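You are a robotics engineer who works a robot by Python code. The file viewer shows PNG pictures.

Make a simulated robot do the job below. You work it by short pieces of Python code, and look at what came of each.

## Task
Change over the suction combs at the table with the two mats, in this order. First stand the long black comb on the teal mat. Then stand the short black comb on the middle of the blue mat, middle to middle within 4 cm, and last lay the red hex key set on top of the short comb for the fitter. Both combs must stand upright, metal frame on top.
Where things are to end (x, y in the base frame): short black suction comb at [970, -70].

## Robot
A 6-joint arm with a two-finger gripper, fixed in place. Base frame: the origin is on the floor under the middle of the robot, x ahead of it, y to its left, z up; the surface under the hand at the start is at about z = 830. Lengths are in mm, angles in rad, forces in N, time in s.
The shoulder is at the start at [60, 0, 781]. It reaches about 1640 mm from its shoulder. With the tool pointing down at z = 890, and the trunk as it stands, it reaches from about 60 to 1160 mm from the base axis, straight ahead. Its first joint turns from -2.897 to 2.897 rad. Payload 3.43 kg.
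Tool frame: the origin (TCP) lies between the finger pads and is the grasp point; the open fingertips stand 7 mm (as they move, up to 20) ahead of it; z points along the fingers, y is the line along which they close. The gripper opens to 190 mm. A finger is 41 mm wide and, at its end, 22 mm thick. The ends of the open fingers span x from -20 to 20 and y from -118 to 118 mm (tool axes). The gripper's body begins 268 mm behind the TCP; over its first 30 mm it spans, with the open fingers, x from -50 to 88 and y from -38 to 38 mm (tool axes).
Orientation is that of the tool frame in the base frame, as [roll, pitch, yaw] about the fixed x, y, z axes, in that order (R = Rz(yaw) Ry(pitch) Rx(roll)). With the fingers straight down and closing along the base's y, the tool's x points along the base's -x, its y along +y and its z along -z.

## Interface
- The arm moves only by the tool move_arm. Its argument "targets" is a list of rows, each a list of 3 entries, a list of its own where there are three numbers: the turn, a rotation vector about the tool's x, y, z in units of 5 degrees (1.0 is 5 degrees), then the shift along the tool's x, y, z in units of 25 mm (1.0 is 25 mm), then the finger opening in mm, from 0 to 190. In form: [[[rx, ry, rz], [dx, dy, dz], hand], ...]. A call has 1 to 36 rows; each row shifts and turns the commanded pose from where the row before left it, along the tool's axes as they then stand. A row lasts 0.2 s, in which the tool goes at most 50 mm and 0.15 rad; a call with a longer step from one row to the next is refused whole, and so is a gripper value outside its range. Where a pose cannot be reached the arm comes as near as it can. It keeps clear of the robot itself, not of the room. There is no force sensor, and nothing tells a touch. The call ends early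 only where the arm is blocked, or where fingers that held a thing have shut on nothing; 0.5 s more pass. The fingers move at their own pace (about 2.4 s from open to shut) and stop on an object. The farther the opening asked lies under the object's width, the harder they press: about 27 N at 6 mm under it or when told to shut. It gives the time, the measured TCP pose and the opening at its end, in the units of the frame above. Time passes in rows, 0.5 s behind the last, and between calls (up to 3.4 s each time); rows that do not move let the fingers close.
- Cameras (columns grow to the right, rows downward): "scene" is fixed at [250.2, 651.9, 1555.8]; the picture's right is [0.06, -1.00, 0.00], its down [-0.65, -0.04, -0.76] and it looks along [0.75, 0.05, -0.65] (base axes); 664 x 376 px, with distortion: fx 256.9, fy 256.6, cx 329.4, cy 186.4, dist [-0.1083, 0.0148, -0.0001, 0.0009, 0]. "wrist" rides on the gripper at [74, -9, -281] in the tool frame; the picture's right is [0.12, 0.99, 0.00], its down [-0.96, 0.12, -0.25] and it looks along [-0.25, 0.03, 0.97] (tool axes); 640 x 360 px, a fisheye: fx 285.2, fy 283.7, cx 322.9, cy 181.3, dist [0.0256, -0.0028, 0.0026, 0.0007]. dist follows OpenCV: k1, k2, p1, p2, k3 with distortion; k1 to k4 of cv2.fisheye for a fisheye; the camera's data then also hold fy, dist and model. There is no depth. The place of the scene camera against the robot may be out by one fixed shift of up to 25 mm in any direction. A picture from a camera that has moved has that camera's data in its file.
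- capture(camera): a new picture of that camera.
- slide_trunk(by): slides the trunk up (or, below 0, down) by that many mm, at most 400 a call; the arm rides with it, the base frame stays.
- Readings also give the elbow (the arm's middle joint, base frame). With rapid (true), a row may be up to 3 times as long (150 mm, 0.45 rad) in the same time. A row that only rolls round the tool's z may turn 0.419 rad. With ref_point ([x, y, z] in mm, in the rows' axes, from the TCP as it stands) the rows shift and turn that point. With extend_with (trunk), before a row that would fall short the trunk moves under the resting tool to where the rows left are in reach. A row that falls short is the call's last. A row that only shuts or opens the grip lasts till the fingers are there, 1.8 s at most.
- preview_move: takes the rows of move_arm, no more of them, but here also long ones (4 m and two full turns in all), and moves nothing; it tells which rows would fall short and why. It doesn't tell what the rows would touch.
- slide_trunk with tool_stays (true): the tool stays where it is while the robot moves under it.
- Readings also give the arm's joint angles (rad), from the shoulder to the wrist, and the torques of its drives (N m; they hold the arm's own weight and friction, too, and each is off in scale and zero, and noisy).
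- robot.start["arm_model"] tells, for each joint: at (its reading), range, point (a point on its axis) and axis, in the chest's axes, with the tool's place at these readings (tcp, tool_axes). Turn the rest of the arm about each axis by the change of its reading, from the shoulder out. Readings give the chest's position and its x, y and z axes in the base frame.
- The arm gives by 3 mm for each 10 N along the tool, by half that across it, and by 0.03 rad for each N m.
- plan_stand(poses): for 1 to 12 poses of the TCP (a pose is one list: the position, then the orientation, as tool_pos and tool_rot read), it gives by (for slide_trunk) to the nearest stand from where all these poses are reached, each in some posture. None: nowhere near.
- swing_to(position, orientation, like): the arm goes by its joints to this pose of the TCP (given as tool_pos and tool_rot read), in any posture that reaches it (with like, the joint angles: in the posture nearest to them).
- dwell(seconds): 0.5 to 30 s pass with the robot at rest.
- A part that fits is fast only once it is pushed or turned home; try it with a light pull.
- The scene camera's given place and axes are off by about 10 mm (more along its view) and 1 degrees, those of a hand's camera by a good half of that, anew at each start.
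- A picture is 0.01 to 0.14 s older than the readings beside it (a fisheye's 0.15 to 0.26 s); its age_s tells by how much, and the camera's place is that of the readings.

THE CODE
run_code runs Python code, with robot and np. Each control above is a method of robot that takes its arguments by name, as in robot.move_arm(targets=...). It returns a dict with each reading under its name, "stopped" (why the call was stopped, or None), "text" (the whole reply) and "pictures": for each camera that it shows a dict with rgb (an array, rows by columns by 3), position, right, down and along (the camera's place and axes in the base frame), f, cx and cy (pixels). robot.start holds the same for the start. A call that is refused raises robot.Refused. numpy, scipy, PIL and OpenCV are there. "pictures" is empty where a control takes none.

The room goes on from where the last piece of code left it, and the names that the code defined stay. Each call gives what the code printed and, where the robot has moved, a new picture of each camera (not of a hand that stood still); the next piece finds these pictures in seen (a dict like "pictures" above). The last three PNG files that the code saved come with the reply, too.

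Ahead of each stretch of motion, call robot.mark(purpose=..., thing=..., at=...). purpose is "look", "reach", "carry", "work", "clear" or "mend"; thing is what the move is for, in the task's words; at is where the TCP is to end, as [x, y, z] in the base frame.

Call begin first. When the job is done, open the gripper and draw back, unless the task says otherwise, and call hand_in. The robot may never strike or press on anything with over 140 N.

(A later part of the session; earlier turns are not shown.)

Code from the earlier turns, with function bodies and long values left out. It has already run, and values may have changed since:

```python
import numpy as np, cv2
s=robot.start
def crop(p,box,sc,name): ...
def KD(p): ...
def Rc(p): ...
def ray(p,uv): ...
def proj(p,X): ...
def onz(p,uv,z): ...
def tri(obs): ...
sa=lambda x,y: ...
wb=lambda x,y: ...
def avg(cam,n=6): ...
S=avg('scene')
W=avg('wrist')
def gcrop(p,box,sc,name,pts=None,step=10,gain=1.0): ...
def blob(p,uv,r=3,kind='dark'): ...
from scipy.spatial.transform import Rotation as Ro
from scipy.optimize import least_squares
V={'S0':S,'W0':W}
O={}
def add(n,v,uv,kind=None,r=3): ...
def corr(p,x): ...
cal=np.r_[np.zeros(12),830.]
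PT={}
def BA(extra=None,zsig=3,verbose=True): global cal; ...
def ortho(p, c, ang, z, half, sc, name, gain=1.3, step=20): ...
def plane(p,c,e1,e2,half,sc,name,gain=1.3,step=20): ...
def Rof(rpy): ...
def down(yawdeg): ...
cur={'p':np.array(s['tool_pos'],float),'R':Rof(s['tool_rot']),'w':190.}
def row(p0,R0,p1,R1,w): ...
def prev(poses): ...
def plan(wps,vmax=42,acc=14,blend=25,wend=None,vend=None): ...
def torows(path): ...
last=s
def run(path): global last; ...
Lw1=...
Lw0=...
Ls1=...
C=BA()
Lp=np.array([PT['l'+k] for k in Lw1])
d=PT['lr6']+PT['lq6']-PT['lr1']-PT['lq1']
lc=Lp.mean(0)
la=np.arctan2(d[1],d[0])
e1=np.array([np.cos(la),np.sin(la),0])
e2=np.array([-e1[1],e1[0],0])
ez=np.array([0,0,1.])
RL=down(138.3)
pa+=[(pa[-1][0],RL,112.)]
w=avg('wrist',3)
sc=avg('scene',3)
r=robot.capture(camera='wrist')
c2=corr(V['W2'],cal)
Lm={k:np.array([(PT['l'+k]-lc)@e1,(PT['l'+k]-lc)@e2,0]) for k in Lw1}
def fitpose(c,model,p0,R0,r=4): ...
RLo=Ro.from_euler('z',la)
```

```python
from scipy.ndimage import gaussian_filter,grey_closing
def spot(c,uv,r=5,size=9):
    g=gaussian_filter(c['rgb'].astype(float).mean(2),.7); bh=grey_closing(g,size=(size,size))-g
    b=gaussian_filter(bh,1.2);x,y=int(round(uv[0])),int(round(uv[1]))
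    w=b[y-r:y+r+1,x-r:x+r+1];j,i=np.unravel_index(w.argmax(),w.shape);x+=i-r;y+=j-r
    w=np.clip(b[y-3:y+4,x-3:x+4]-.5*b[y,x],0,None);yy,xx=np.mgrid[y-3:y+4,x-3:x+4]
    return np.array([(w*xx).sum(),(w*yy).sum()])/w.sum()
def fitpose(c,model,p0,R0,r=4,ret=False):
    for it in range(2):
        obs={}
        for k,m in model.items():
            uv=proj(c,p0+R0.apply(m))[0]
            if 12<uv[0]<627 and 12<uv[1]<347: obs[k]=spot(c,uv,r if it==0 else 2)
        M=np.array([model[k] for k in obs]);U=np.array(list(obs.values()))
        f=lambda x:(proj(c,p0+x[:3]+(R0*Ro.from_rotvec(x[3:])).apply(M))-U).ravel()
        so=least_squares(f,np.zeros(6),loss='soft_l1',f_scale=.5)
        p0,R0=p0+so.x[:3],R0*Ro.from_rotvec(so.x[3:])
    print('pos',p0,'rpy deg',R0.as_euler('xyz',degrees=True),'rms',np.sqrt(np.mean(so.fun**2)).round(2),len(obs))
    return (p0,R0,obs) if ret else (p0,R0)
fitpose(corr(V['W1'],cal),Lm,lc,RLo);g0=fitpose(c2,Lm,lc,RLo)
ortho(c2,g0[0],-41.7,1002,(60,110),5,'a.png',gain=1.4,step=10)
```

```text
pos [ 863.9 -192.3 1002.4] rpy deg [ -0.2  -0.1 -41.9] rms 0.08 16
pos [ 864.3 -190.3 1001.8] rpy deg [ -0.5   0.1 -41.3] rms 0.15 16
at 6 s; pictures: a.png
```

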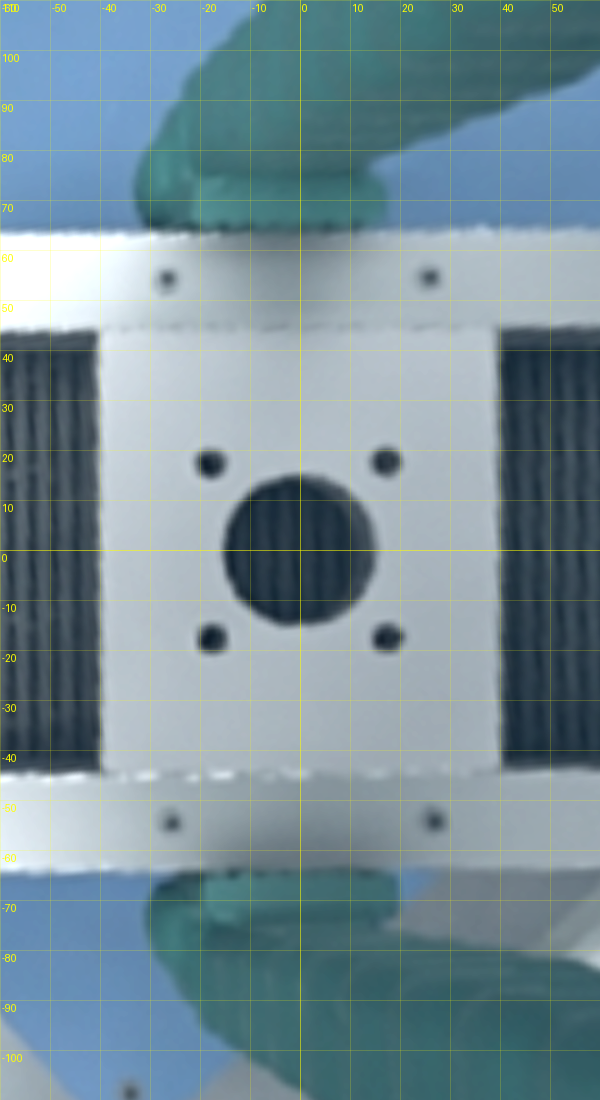

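```python
robot.mark(purpose='carry',thing='long black comb',at=[900,420,985])
tq0=np.array(last['joint torques']);tp0=np.array(last['tool_pos'])
run(plan([((865,-190,1025),RL,112)],vmax=14,acc=6))
V['W3']=avg('wrist',4);c3=corr(V['W3'],cal)
g1=fitpose(c3,Lm,g0[0]+np.array(last['tool_pos'])-tp0,RLo,r=6)
print('rel before',g0[0]-tp0,'after',g1[0]-np.array(last['tool_pos']))
sc=avg('scene',3);gcrop(sc,(520,140,640,270),8,'b.png',gain=1.3)
```

```text
5 rows; stopped: stopped in row 5: the held thing left the tool; the commanded pose is now the measured one
time_s: 7.9
tool_pos: [866.8, -189.9, 1026.4]
tool_rot: [3.141, 0.005, 2.414]
width: 111.8
joint angles: [0.23, 0.391, 0.0, 1.229, -0.003, 1.518, 0.497]
joint torques: [-1.62, -57.06, -1.67, -16.91, -0.45, -0.23, -0.36]
elbow: [361.6, -71.7, 1417.7]
joints allow a turn about the tool's z of: [2.443, -3.491]
trunk travel left (down, up): [-157.0, 83.0]
chest position: [0.4, -0.2, 782.1]
chest axes: [[1.0, -0.0003, -0.0001], [0.0003, 1.0, 0.0], [0.0001, 0.0, 1.0]]
stopped in row 5: the held thing left the tool; the commanded pose is now the measured one
err [1.8 0.1 1.4] [-0.2 -0.2  0. ]
pos [ 861.4 -189.5 1016.2] rpy deg [  1.6  -8.1 -41.6] rms 2.15 16
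rel before [-2.3 -0.8 16. ] after [ -5.4   0.4 -10.2]
at 8 s; pictures: scene, wrist, b.png
```

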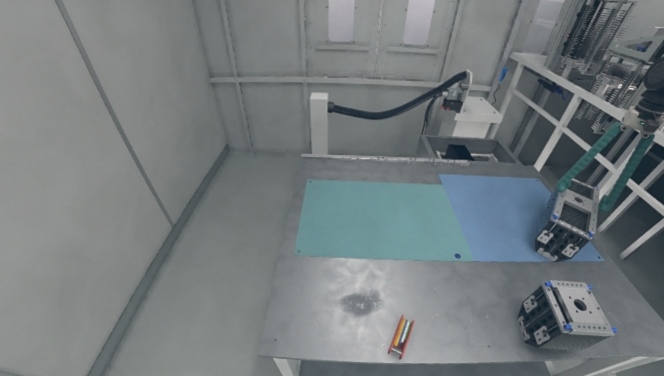

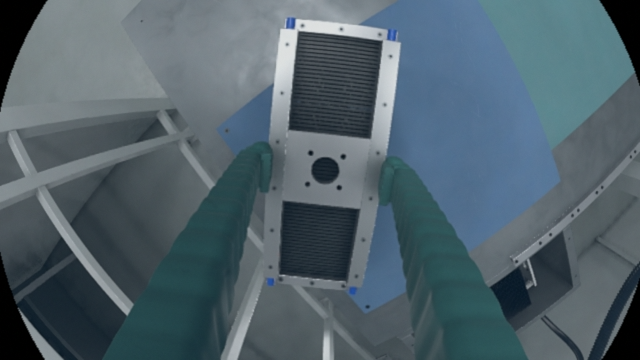

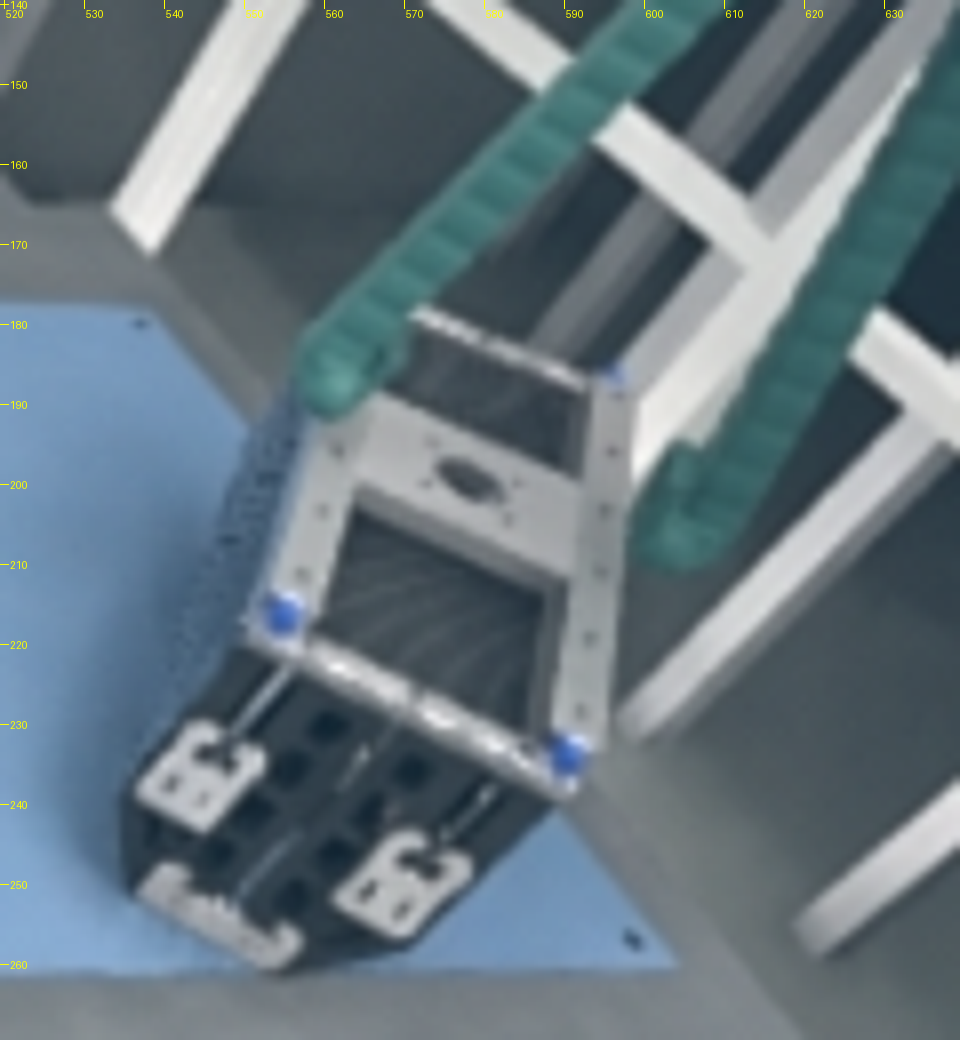

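```python
g1=fitpose(c3,Lm,lc,RLo,r=5)
tp=np.array(s['tool_pos'])
plane(C['S0'],tp+[-20,0,40],np.array([0,-1.,0]),ez,(140,70),5,'a.png',1.6,10)
plane(C['W0'],tp+[-20,0,40],np.array([0,-1.,0]),ez,(140,70),5,'b.png',1.6,10)
gcrop(S,(425,160,580,230),9,'c.png',gain=1.7)
```

```text
pos [ 863.3 -189.9 1001.4] rpy deg [  0.1   0.3 -41.2] rms 0.13 16
at 8 s; pictures: a.png, b.png, c.png
```

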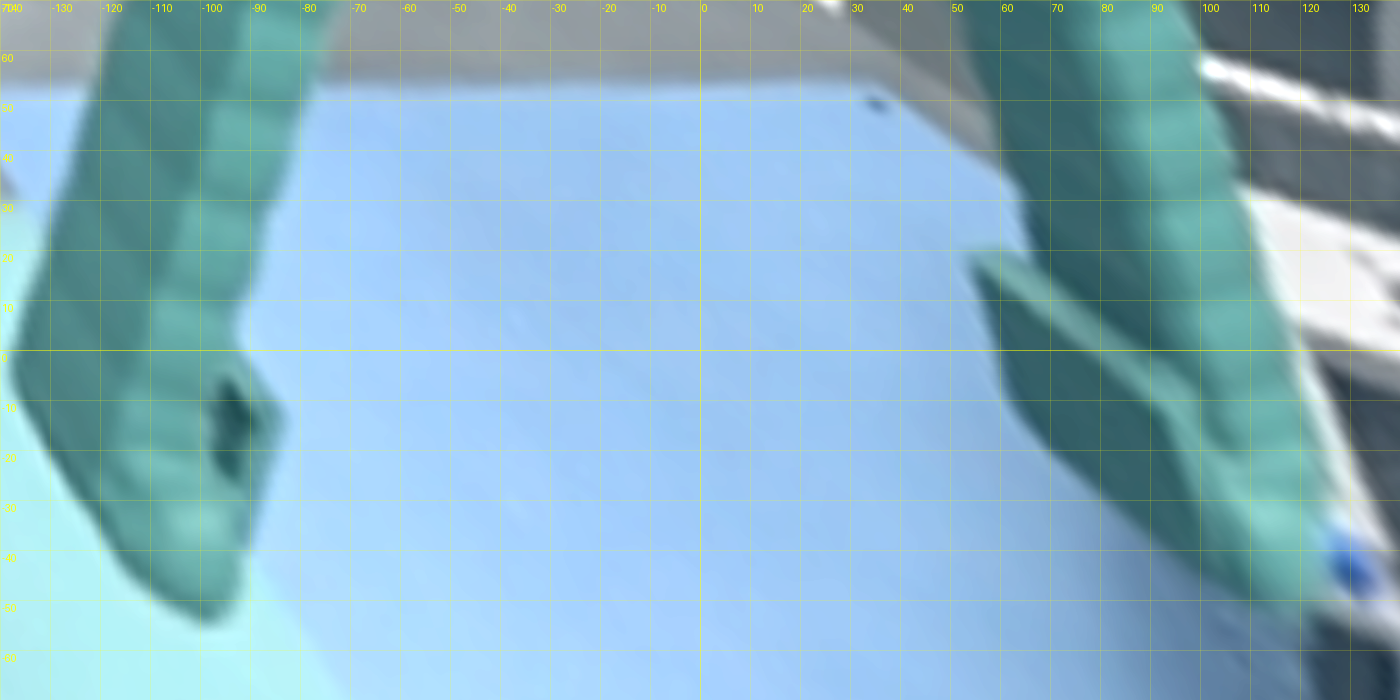

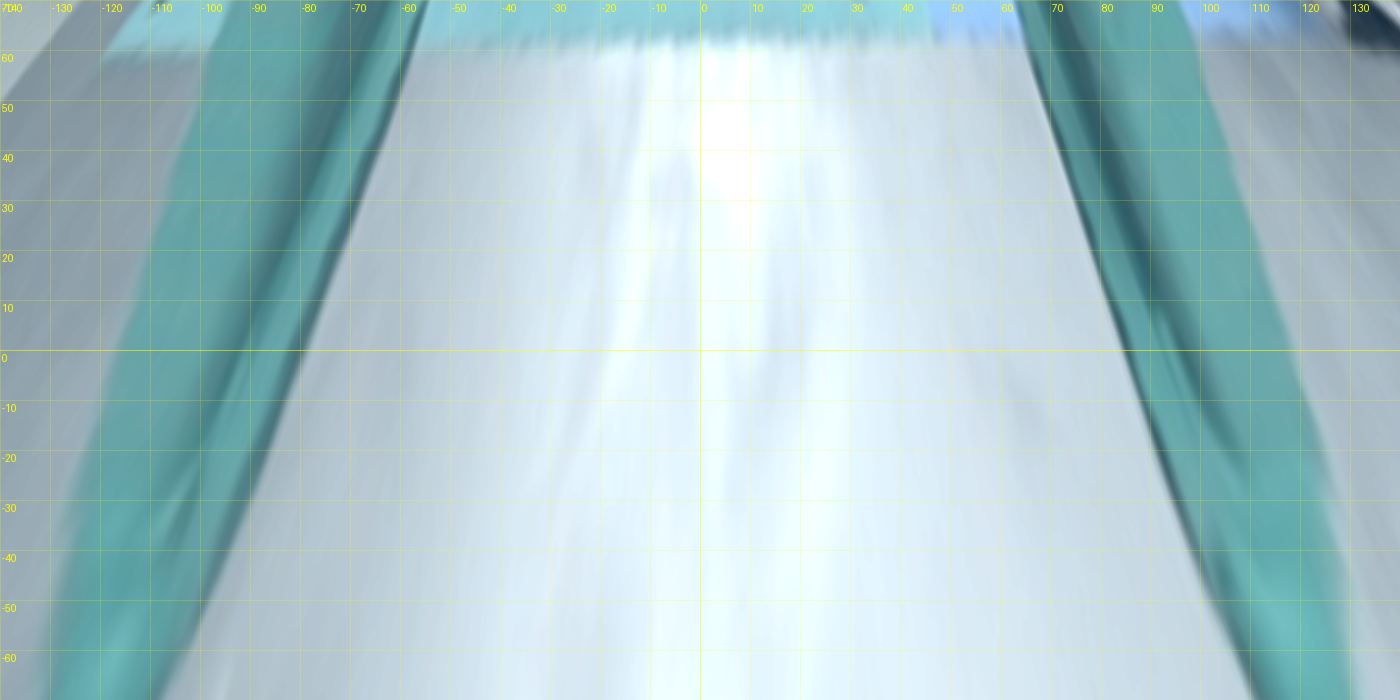

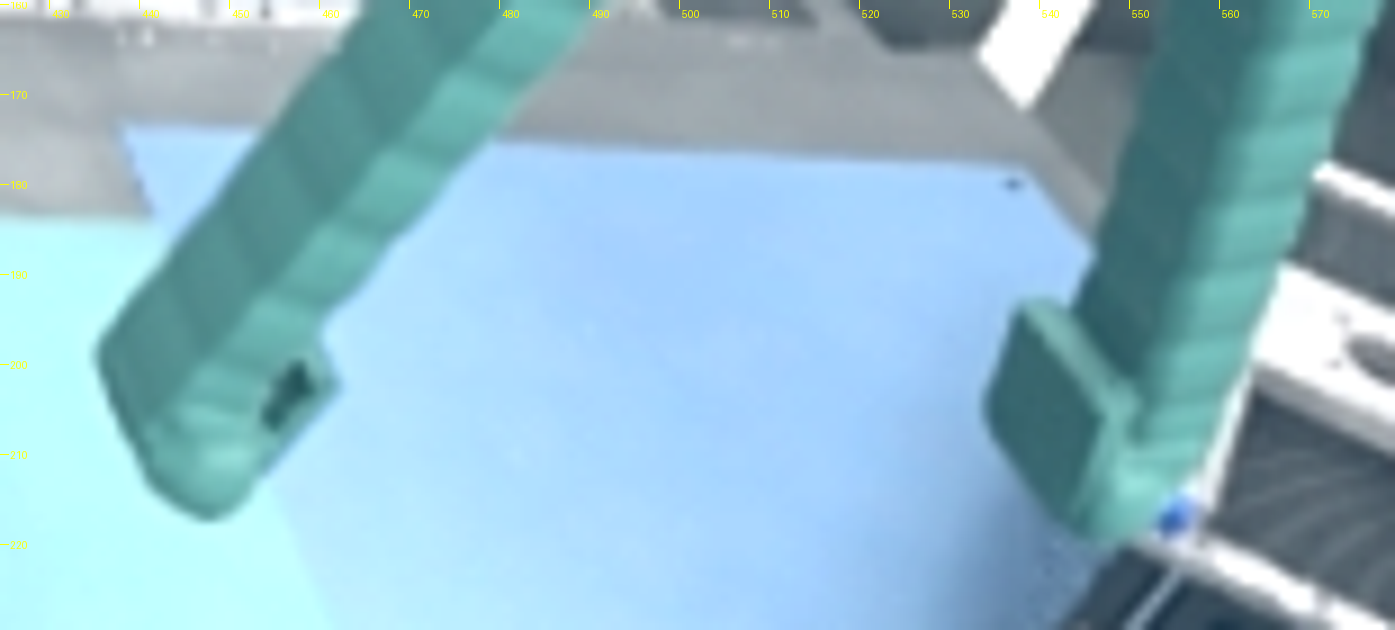

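```python
sh=np.array([onz(C['W0'],O[k]['W0'],1001.5) for k in('sh1','sh2','sh3','sh4')]);print(sh,sh.mean(0))
shs=np.array([onz(C['S0'],O[k]['S0'],1001.5) for k in('sh1','sh2','sh3','sh4')]);print(shs.mean(0))
scn=shs.mean(0);a=np.radians(84.4);f1=np.array([np.cos(a),np.sin(a),0]);f2=np.array([-f1[1],f1[0],0])
Sx=corr(avg('scene',12),cal)
plane(Sx,scn+64*f2-[0,0,30],-f1,ez,(90,60),6,'a.png',1.5,10)
plane(Sx,scn+63*f1-[0,0,30],f2,ez,(90,60),6,'b.png',1.5,10)
plane(C['W0'],sh.mean(0)+63*f1-[0,0,30],f2,ez,(90,60),6,'c.png',1.3,10)
```

```text
[[ 507.7   83.3 1001.5]
 [ 504.4   48.  1001.5]
 [ 469.5   51.2 1001.5]
 [ 472.6   86.5 1001.5]] [ 488.5   67.2 1001.5]
[ 487.4   68.5 1001.5]
at 8 s; pictures: a.png, b.png, c.png
```

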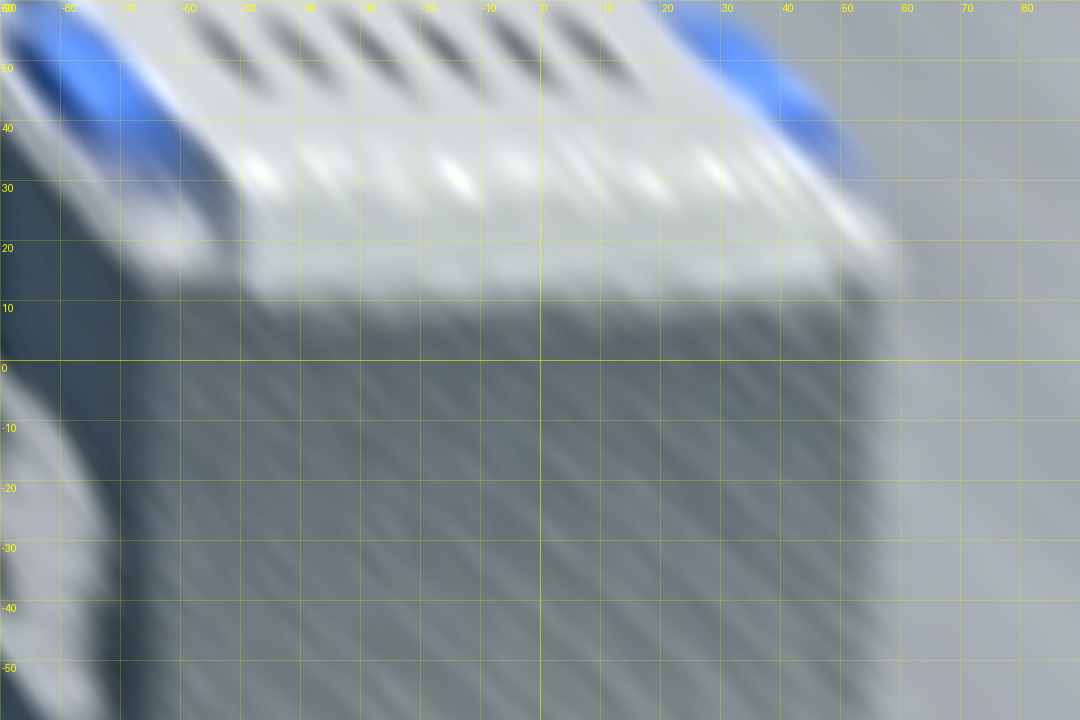

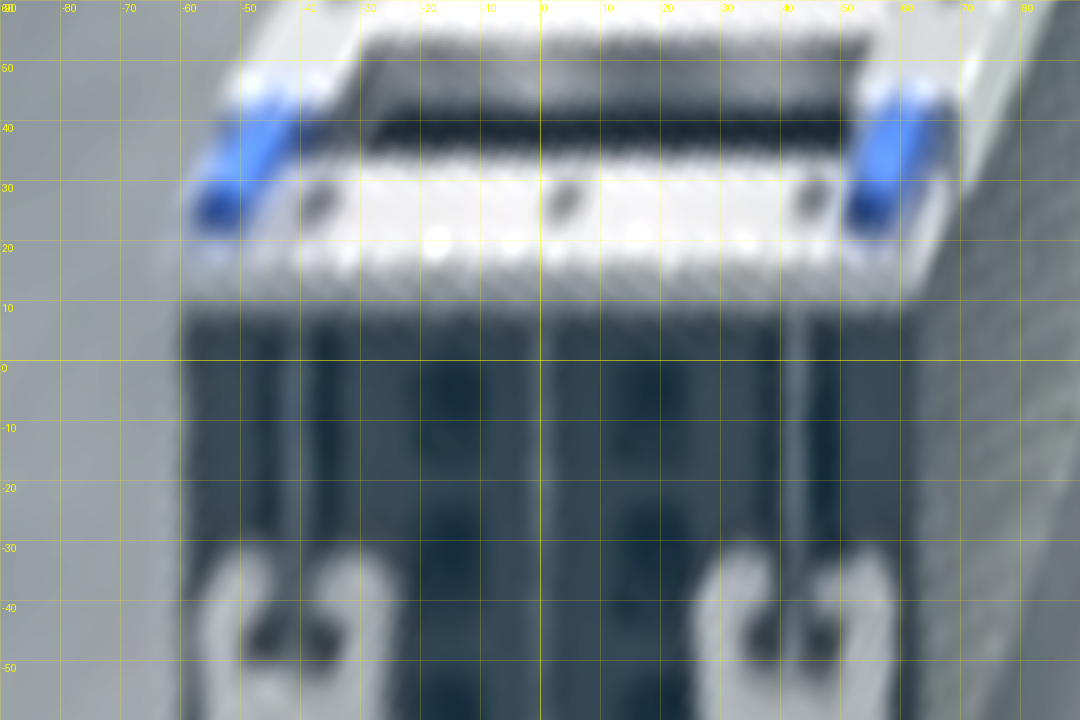

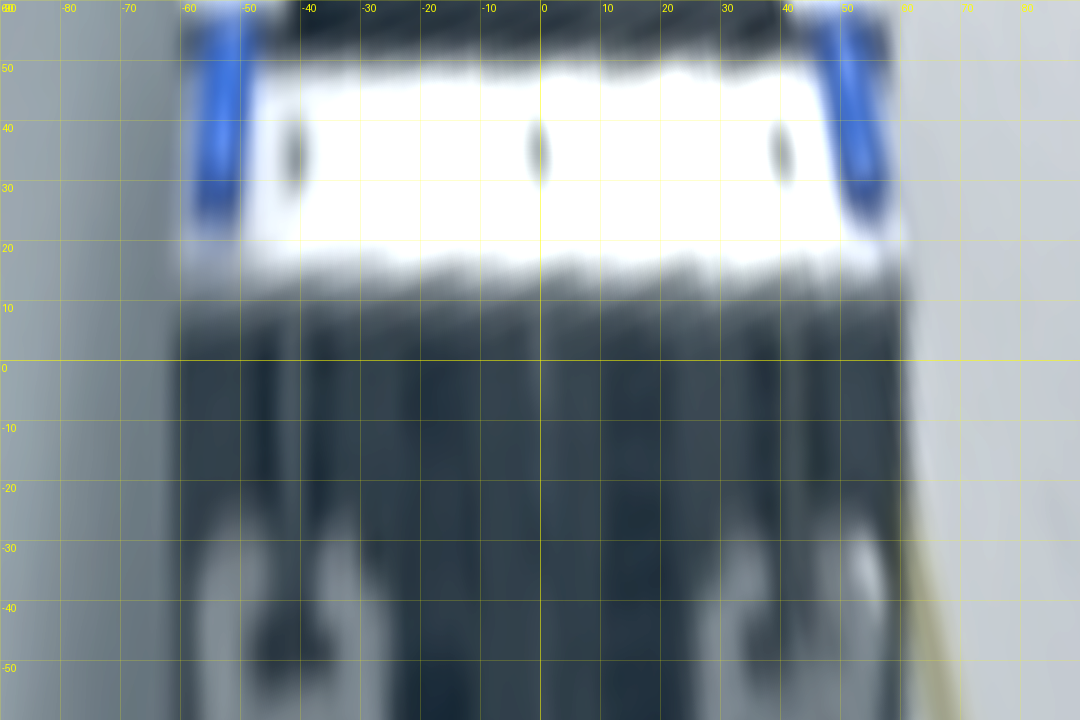

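```python
for a_,b_ in [((537.0,193.8),(230.8,189.5)),((547.5,205.5),(231.5,151)),((461.8,202),(418,172))]:
    X,e=tri([(C['S0'],a_),(C['W0'],b_)]);print(X-tp,e)
gcrop(W,(195,130,255,200),12,'a.png',gain=1.5,step=5)
gcrop(V['W3'],(235,130,295,200),12,'b.png',gain=1.7,step=5)
t3=np.array(last['tool_pos'])
plane(Sx,t3-20*e1,-e2,ez,(110,70),5,'c.png',1.5,10)
```

```text
[ 14.7 -90.3  27.6] [array([-0.1, -0. ]), array([-0.1, -0.1])]
[-23.1 -89.6  31.1] [array([0.1, 0. ]), array([0.1, 0.1])]
[-21.7  84.   28.2] [array([0.7, 0.8]), array([1.1, 1.8])]
at 8 s; pictures: a.png, b.png, c.png
```

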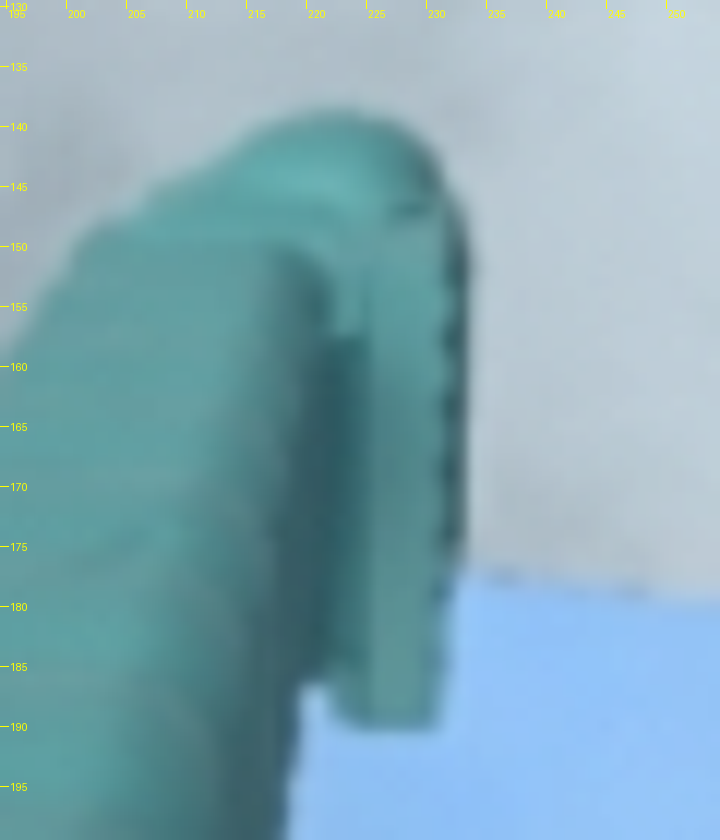

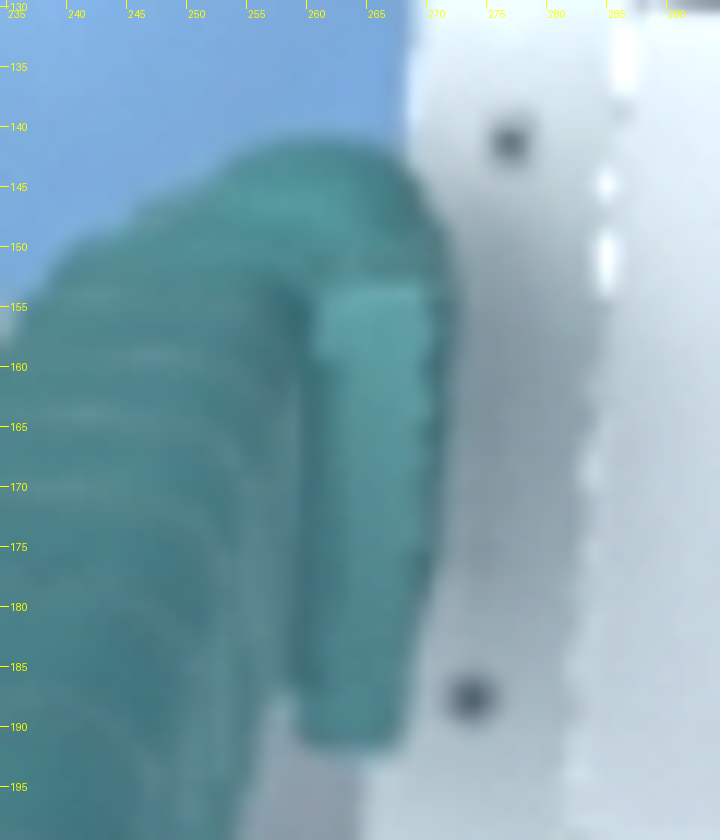

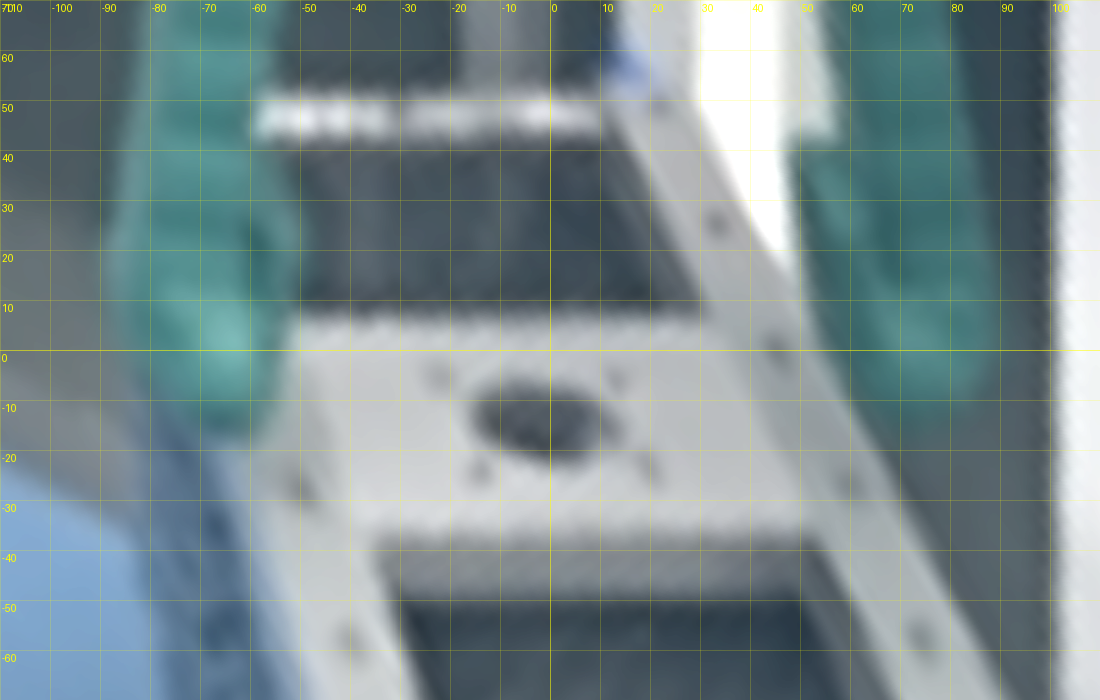

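```python
cur['p']=np.array(last['tool_pos'],float);cur['R']=RL
robot.mark(purpose='mend',thing='long black comb',at=[867,-190,955])
pre=[(cur['p'],RL,165.)]
w0=cur['w'];cur['w']=165.
pa=plan([((867,-190.3,955),RL,165)],vmax=25,acc=12)
cur['w']=w0
run(pre+pa+[(pa[-1][0],RL,0.)])
V['W4']=avg('wrist',4);c4=corr(V['W4'],cal)
g0=fitpose(c4,Lm,g1[0],g1[1],r=5);tp0=np.array(last['tool_pos']);print('rel',g0[0]-tp0)
ortho(c4,g0[0],-41.7,1002,(60,110),5,'a.png',gain=1.4,step=10)
sc=avg('scene',4);gcrop(sc,(520,140,640,270),8,'b.png',gain=1.3)
```

```text
7 rows; stopped: None
time_s: 12.2
tool_pos: [868.5, -191.6, 953.4]
tool_rot: [3.136, 0.006, 2.414]
width: 136.9
joint angles: [0.234, 0.394, 0.0, 1.363, 0.002, 1.377, 0.494]
joint torques: [-0.88, -61.23, -1.7, -11.75, 1.2, -1.74, -0.18]
elbow: [368.0, -72.5, 1415.1]
joints allow a turn about the tool's z of: [2.443, -3.491]
trunk travel left (down, up): [-157.0, 83.0]
chest position: [0.5, -0.3, 781.7]
chest axes: [[1.0, 0.0001, -0.0002], [-0.0001, 1.0, 0.0001], [0.0002, -0.0001, 1.0]]
err [ 1.5 -1.3 -1.6] [ 0.  -0.5  0. ]
pos [ 864.9 -190.  1001.8] rpy deg [ -0.5   0.1 -41.2] rms 0.14 16
rel [-3.6  1.6 48.4]
at 12 s; pictures: scene, wrist, a.png, b.png
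```

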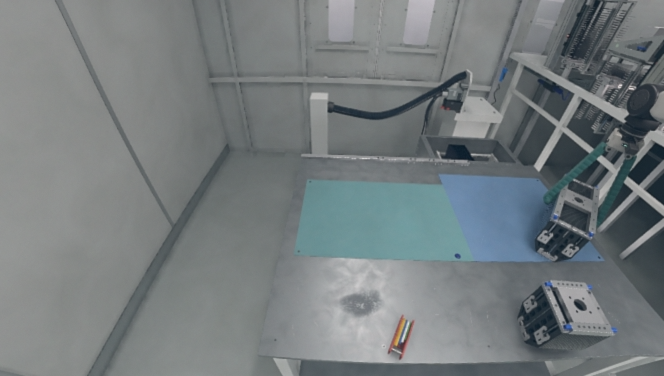

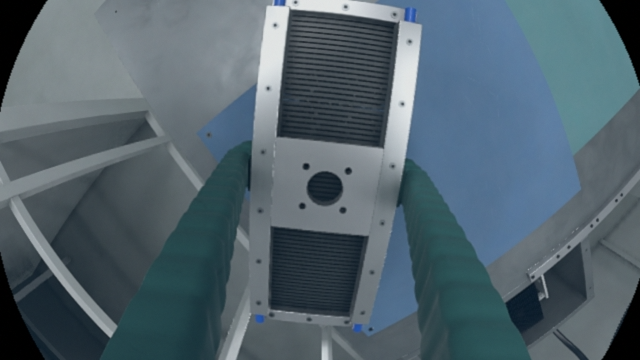

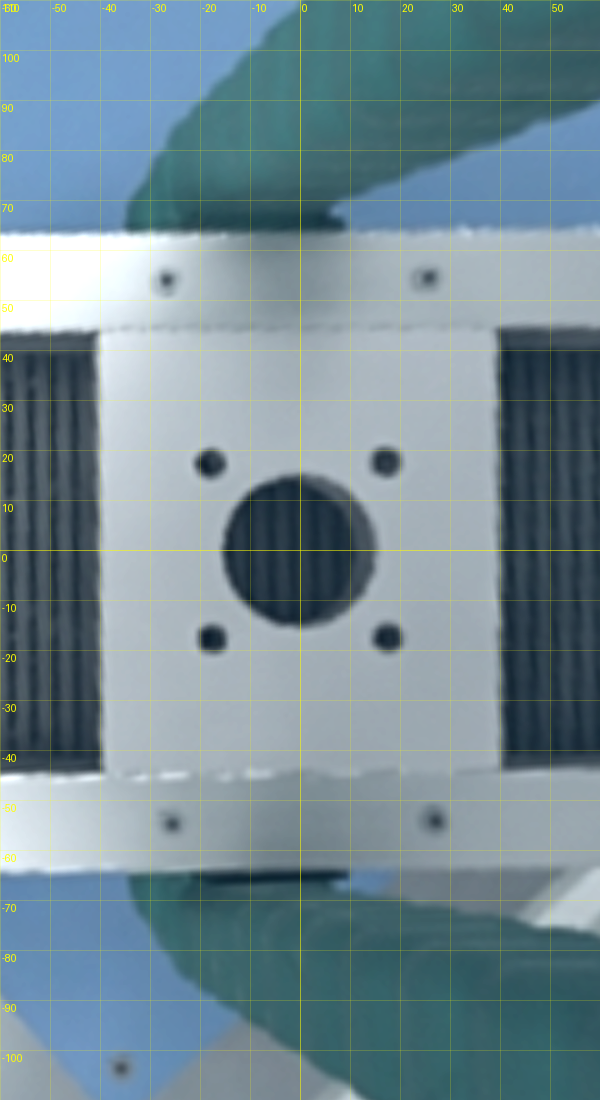

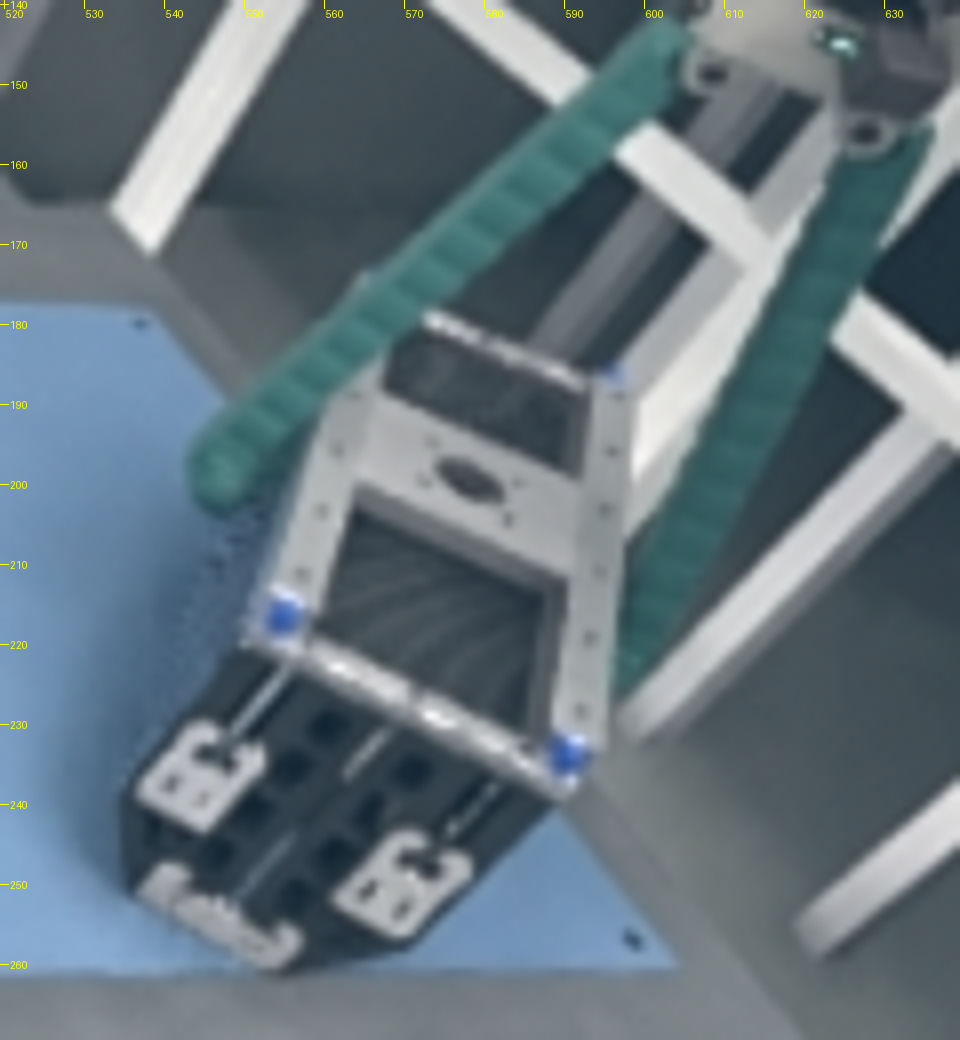

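```python
robot.mark(purpose='carry',thing='long black comb',at=[900,420,955])
run(plan([(cur['p']+[0,0,18],RL,0)],vmax=7,acc=4))
V['W5']=avg('wrist',4);c5=corr(V['W5'],cal)
t5=np.array(last['tool_pos'])
for f in (0,.5,1):
    g1=fitpose(c5,Lm,g0[0]+f*(t5-tp0),g0[1],r=5);print('rel',g1[0]-t5)
sc=avg('scene',4);gcrop(sc,(520,140,640,270),8,'b.png',gain=1.3)
```

```text
5 rows; stopped: None
time_s: 13.7
tool_pos: [868.3, -190.1, 957.7]
tool_rot: [-3.139, 0.003, 2.413]
width: 134.8
joint angles: [0.23, 0.393, 0.0, 1.354, -0.003, 1.391, 0.501]
joint torques: [-3.63, -97.05, -1.32, -41.39, -0.55, 0.18, -0.29]
elbow: [367.9, -72.1, 1415.0]
joints allow a turn about the tool's z of: [2.443, -3.491]
trunk travel left (down, up): [-157.0, 83.0]
chest position: [2.8, -1.3, 781.2]
chest axes: [[1.0, 0.0006, -0.0014], [-0.0006, 1.0, 0.0004], [0.0014, -0.0004, 1.0]]
err [  1.3   0.2 -15.3] [-0.2 -0.  -0. ]
pos [ 864.2 -189.5 1005.6] rpy deg [ -0.4  -0.  -41.3] rms 0.14 16
rel [-4.1  0.6 47.9]
pos [ 864.2 -189.5 1005.6] rpy deg [ -0.4  -0.  -41.3] rms 0.14 16
rel [-4.1  0.6 47.9]
pos [ 864.2 -189.5 1005.6] rpy deg [ -0.4  -0.  -41.3] rms 0.14 16
rel [-4.1  0.6 47.9]
at 14 s; pictures: scene, wrist, b.png
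```

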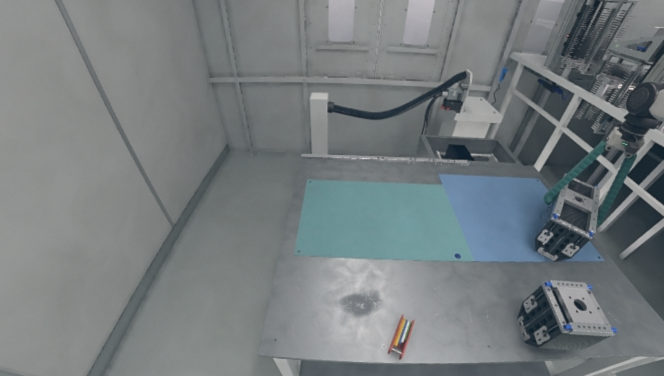

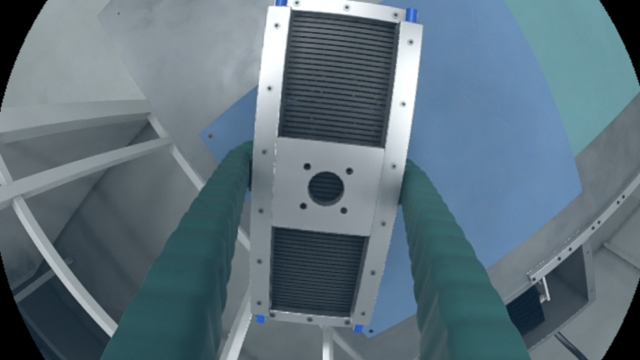

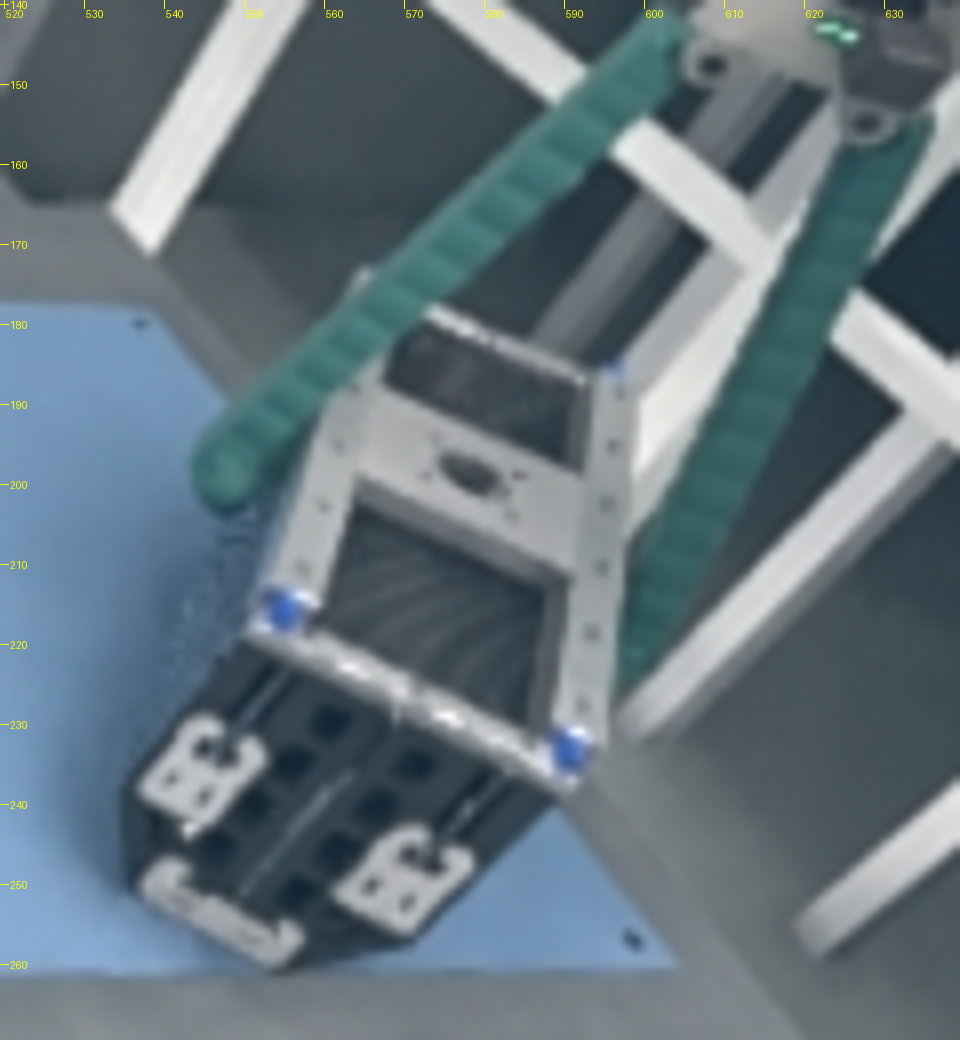

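```python
RL2=down(90)
robot.mark(purpose='carry',thing='long black comb',at=[830,405,954])
rel_t=RL.inv().apply(g1[0]-t5);relR=RL.inv()*g1[1]
pa=plan([((867,-186,989),RL,0),((829,405,989),RL2,0)],vmax=28,acc=4,blend=16)
print(len(pa))
run(pa)
V['W6']=avg('wrist',4);c6=corr(V['W6'],cal);t6=np.array(last['tool_pos'])
g2=fitpose(c6,Lm,t6+RL2.apply(rel_t),RL2*relR,r=5);print('rel',rel_t,RL2.inv().apply(g2[0]-t6))
sc=avg('scene',4);gcrop(sc,(340,130,520,280),6,'b.png',gain=1.3)
```

```text
29
29 rows; stopped: None
time_s: 20.0
tool_pos: [831.1, 405.9, 971.5]
tool_rot: [-3.138, 0.006, 1.569]
width: 134.8
joint angles: [-0.485, 0.461, 0.0, 1.213, -0.003, 1.471, 2.059]
joint torques: [-4.03, -105.28, -1.59, -40.34, 0.02, -0.52, -0.43]
elbow: [376.1, 167.1, 1394.1]
joints allow a turn about the tool's z of: [0.873, -5.061]
trunk travel left (down, up): [-157.0, 83.0]
chest position: [1.0, -0.8, 780.3]
chest axes: [[1.0, -0.0001, -0.0014], [0.0001, 1.0, -0.0009], [0.0014, 0.0009, 1.0]]
err [  2.1   0.9 -17.5] [-0.3  0.2 -0.1]
pos [ 830.7  410.6 1018.4] rpy deg [ -0.5  -0.1 -89.6] rms 0.13 16
rel [  3.5  -2.2 -47.9] [  4.7  -0.4 -46.9]
at 20 s; pictures: scene, wrist, b.png
```

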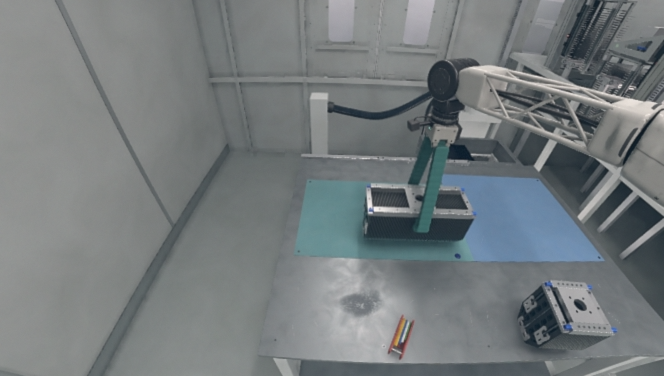

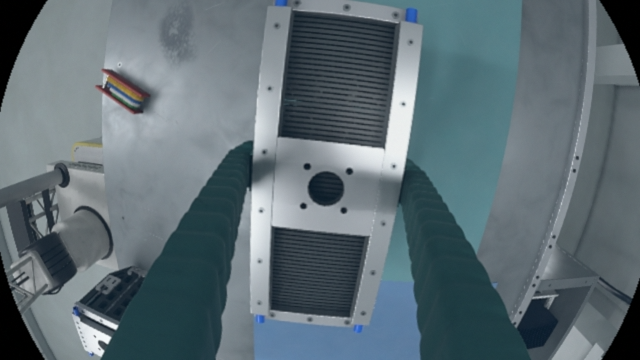

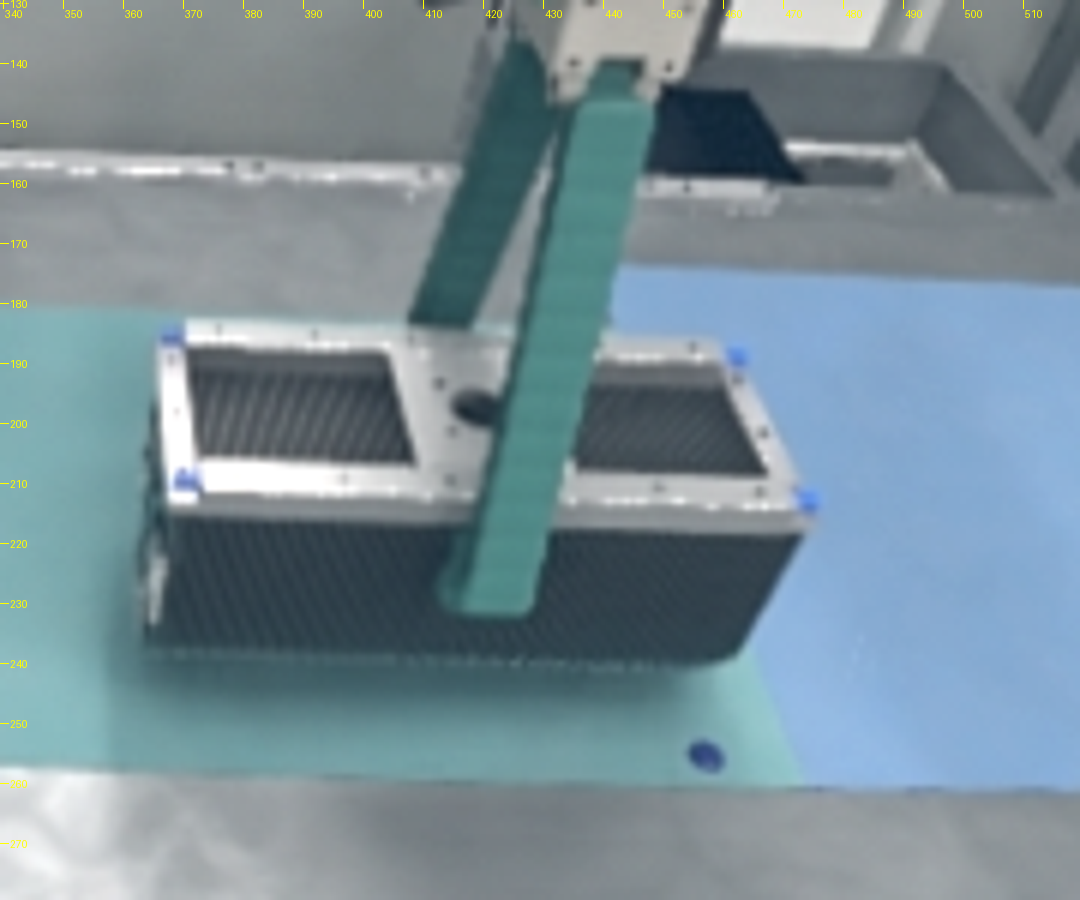

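```python
run(plan([((829,405,956),RL2,0)],vmax=8,acc=4))
V['W7']=avg('wrist',6);c7=corr(V['W7'],cal);t7=np.array(last['tool_pos'])
g3=fitpose(c7,Lm,t7+RL2.apply(rel_t),RL2*relR,r=5)
gcrop(V['W7'],(60,30,200,240),5,'a.png',pts=proj(c7,[PT['T2'],PT['T3']]))
gcrop(V['W7'],(50,250,170,360),8,'b.png')
```

```text
6 rows; stopped: None
time_s: 21.6
tool_pos: [832.0, 405.7, 952.4]
tool_rot: [3.141, 0.0, 1.57]
width: 134.8
joint angles: [-0.485, 0.459, 0.0, 1.257, 0.0, 1.426, 2.054]
joint torques: [-2.08, -68.06, -1.52, -27.89, 0.3, 1.09, 0.14]
elbow: [376.5, 167.6, 1397.1]
joints allow a turn about the tool's z of: [0.873, -5.061]
trunk travel left (down, up): [-157.0, 83.0]
chest position: [0.9, -0.1, 780.9]
chest axes: [[1.0, 0.0, -0.0002], [0.0, 1.0, -0.0003], [0.0002, 0.0003, 1.0]]
err [ 3.   0.7 -3.6] [-0. -0. -0.]
pos [ 830.1  409.8 1001.2] rpy deg [ -0.2   0.2 -89.5] rms 0.14 16
at 22 s; pictures: scene, wrist, a.png, b.png
```

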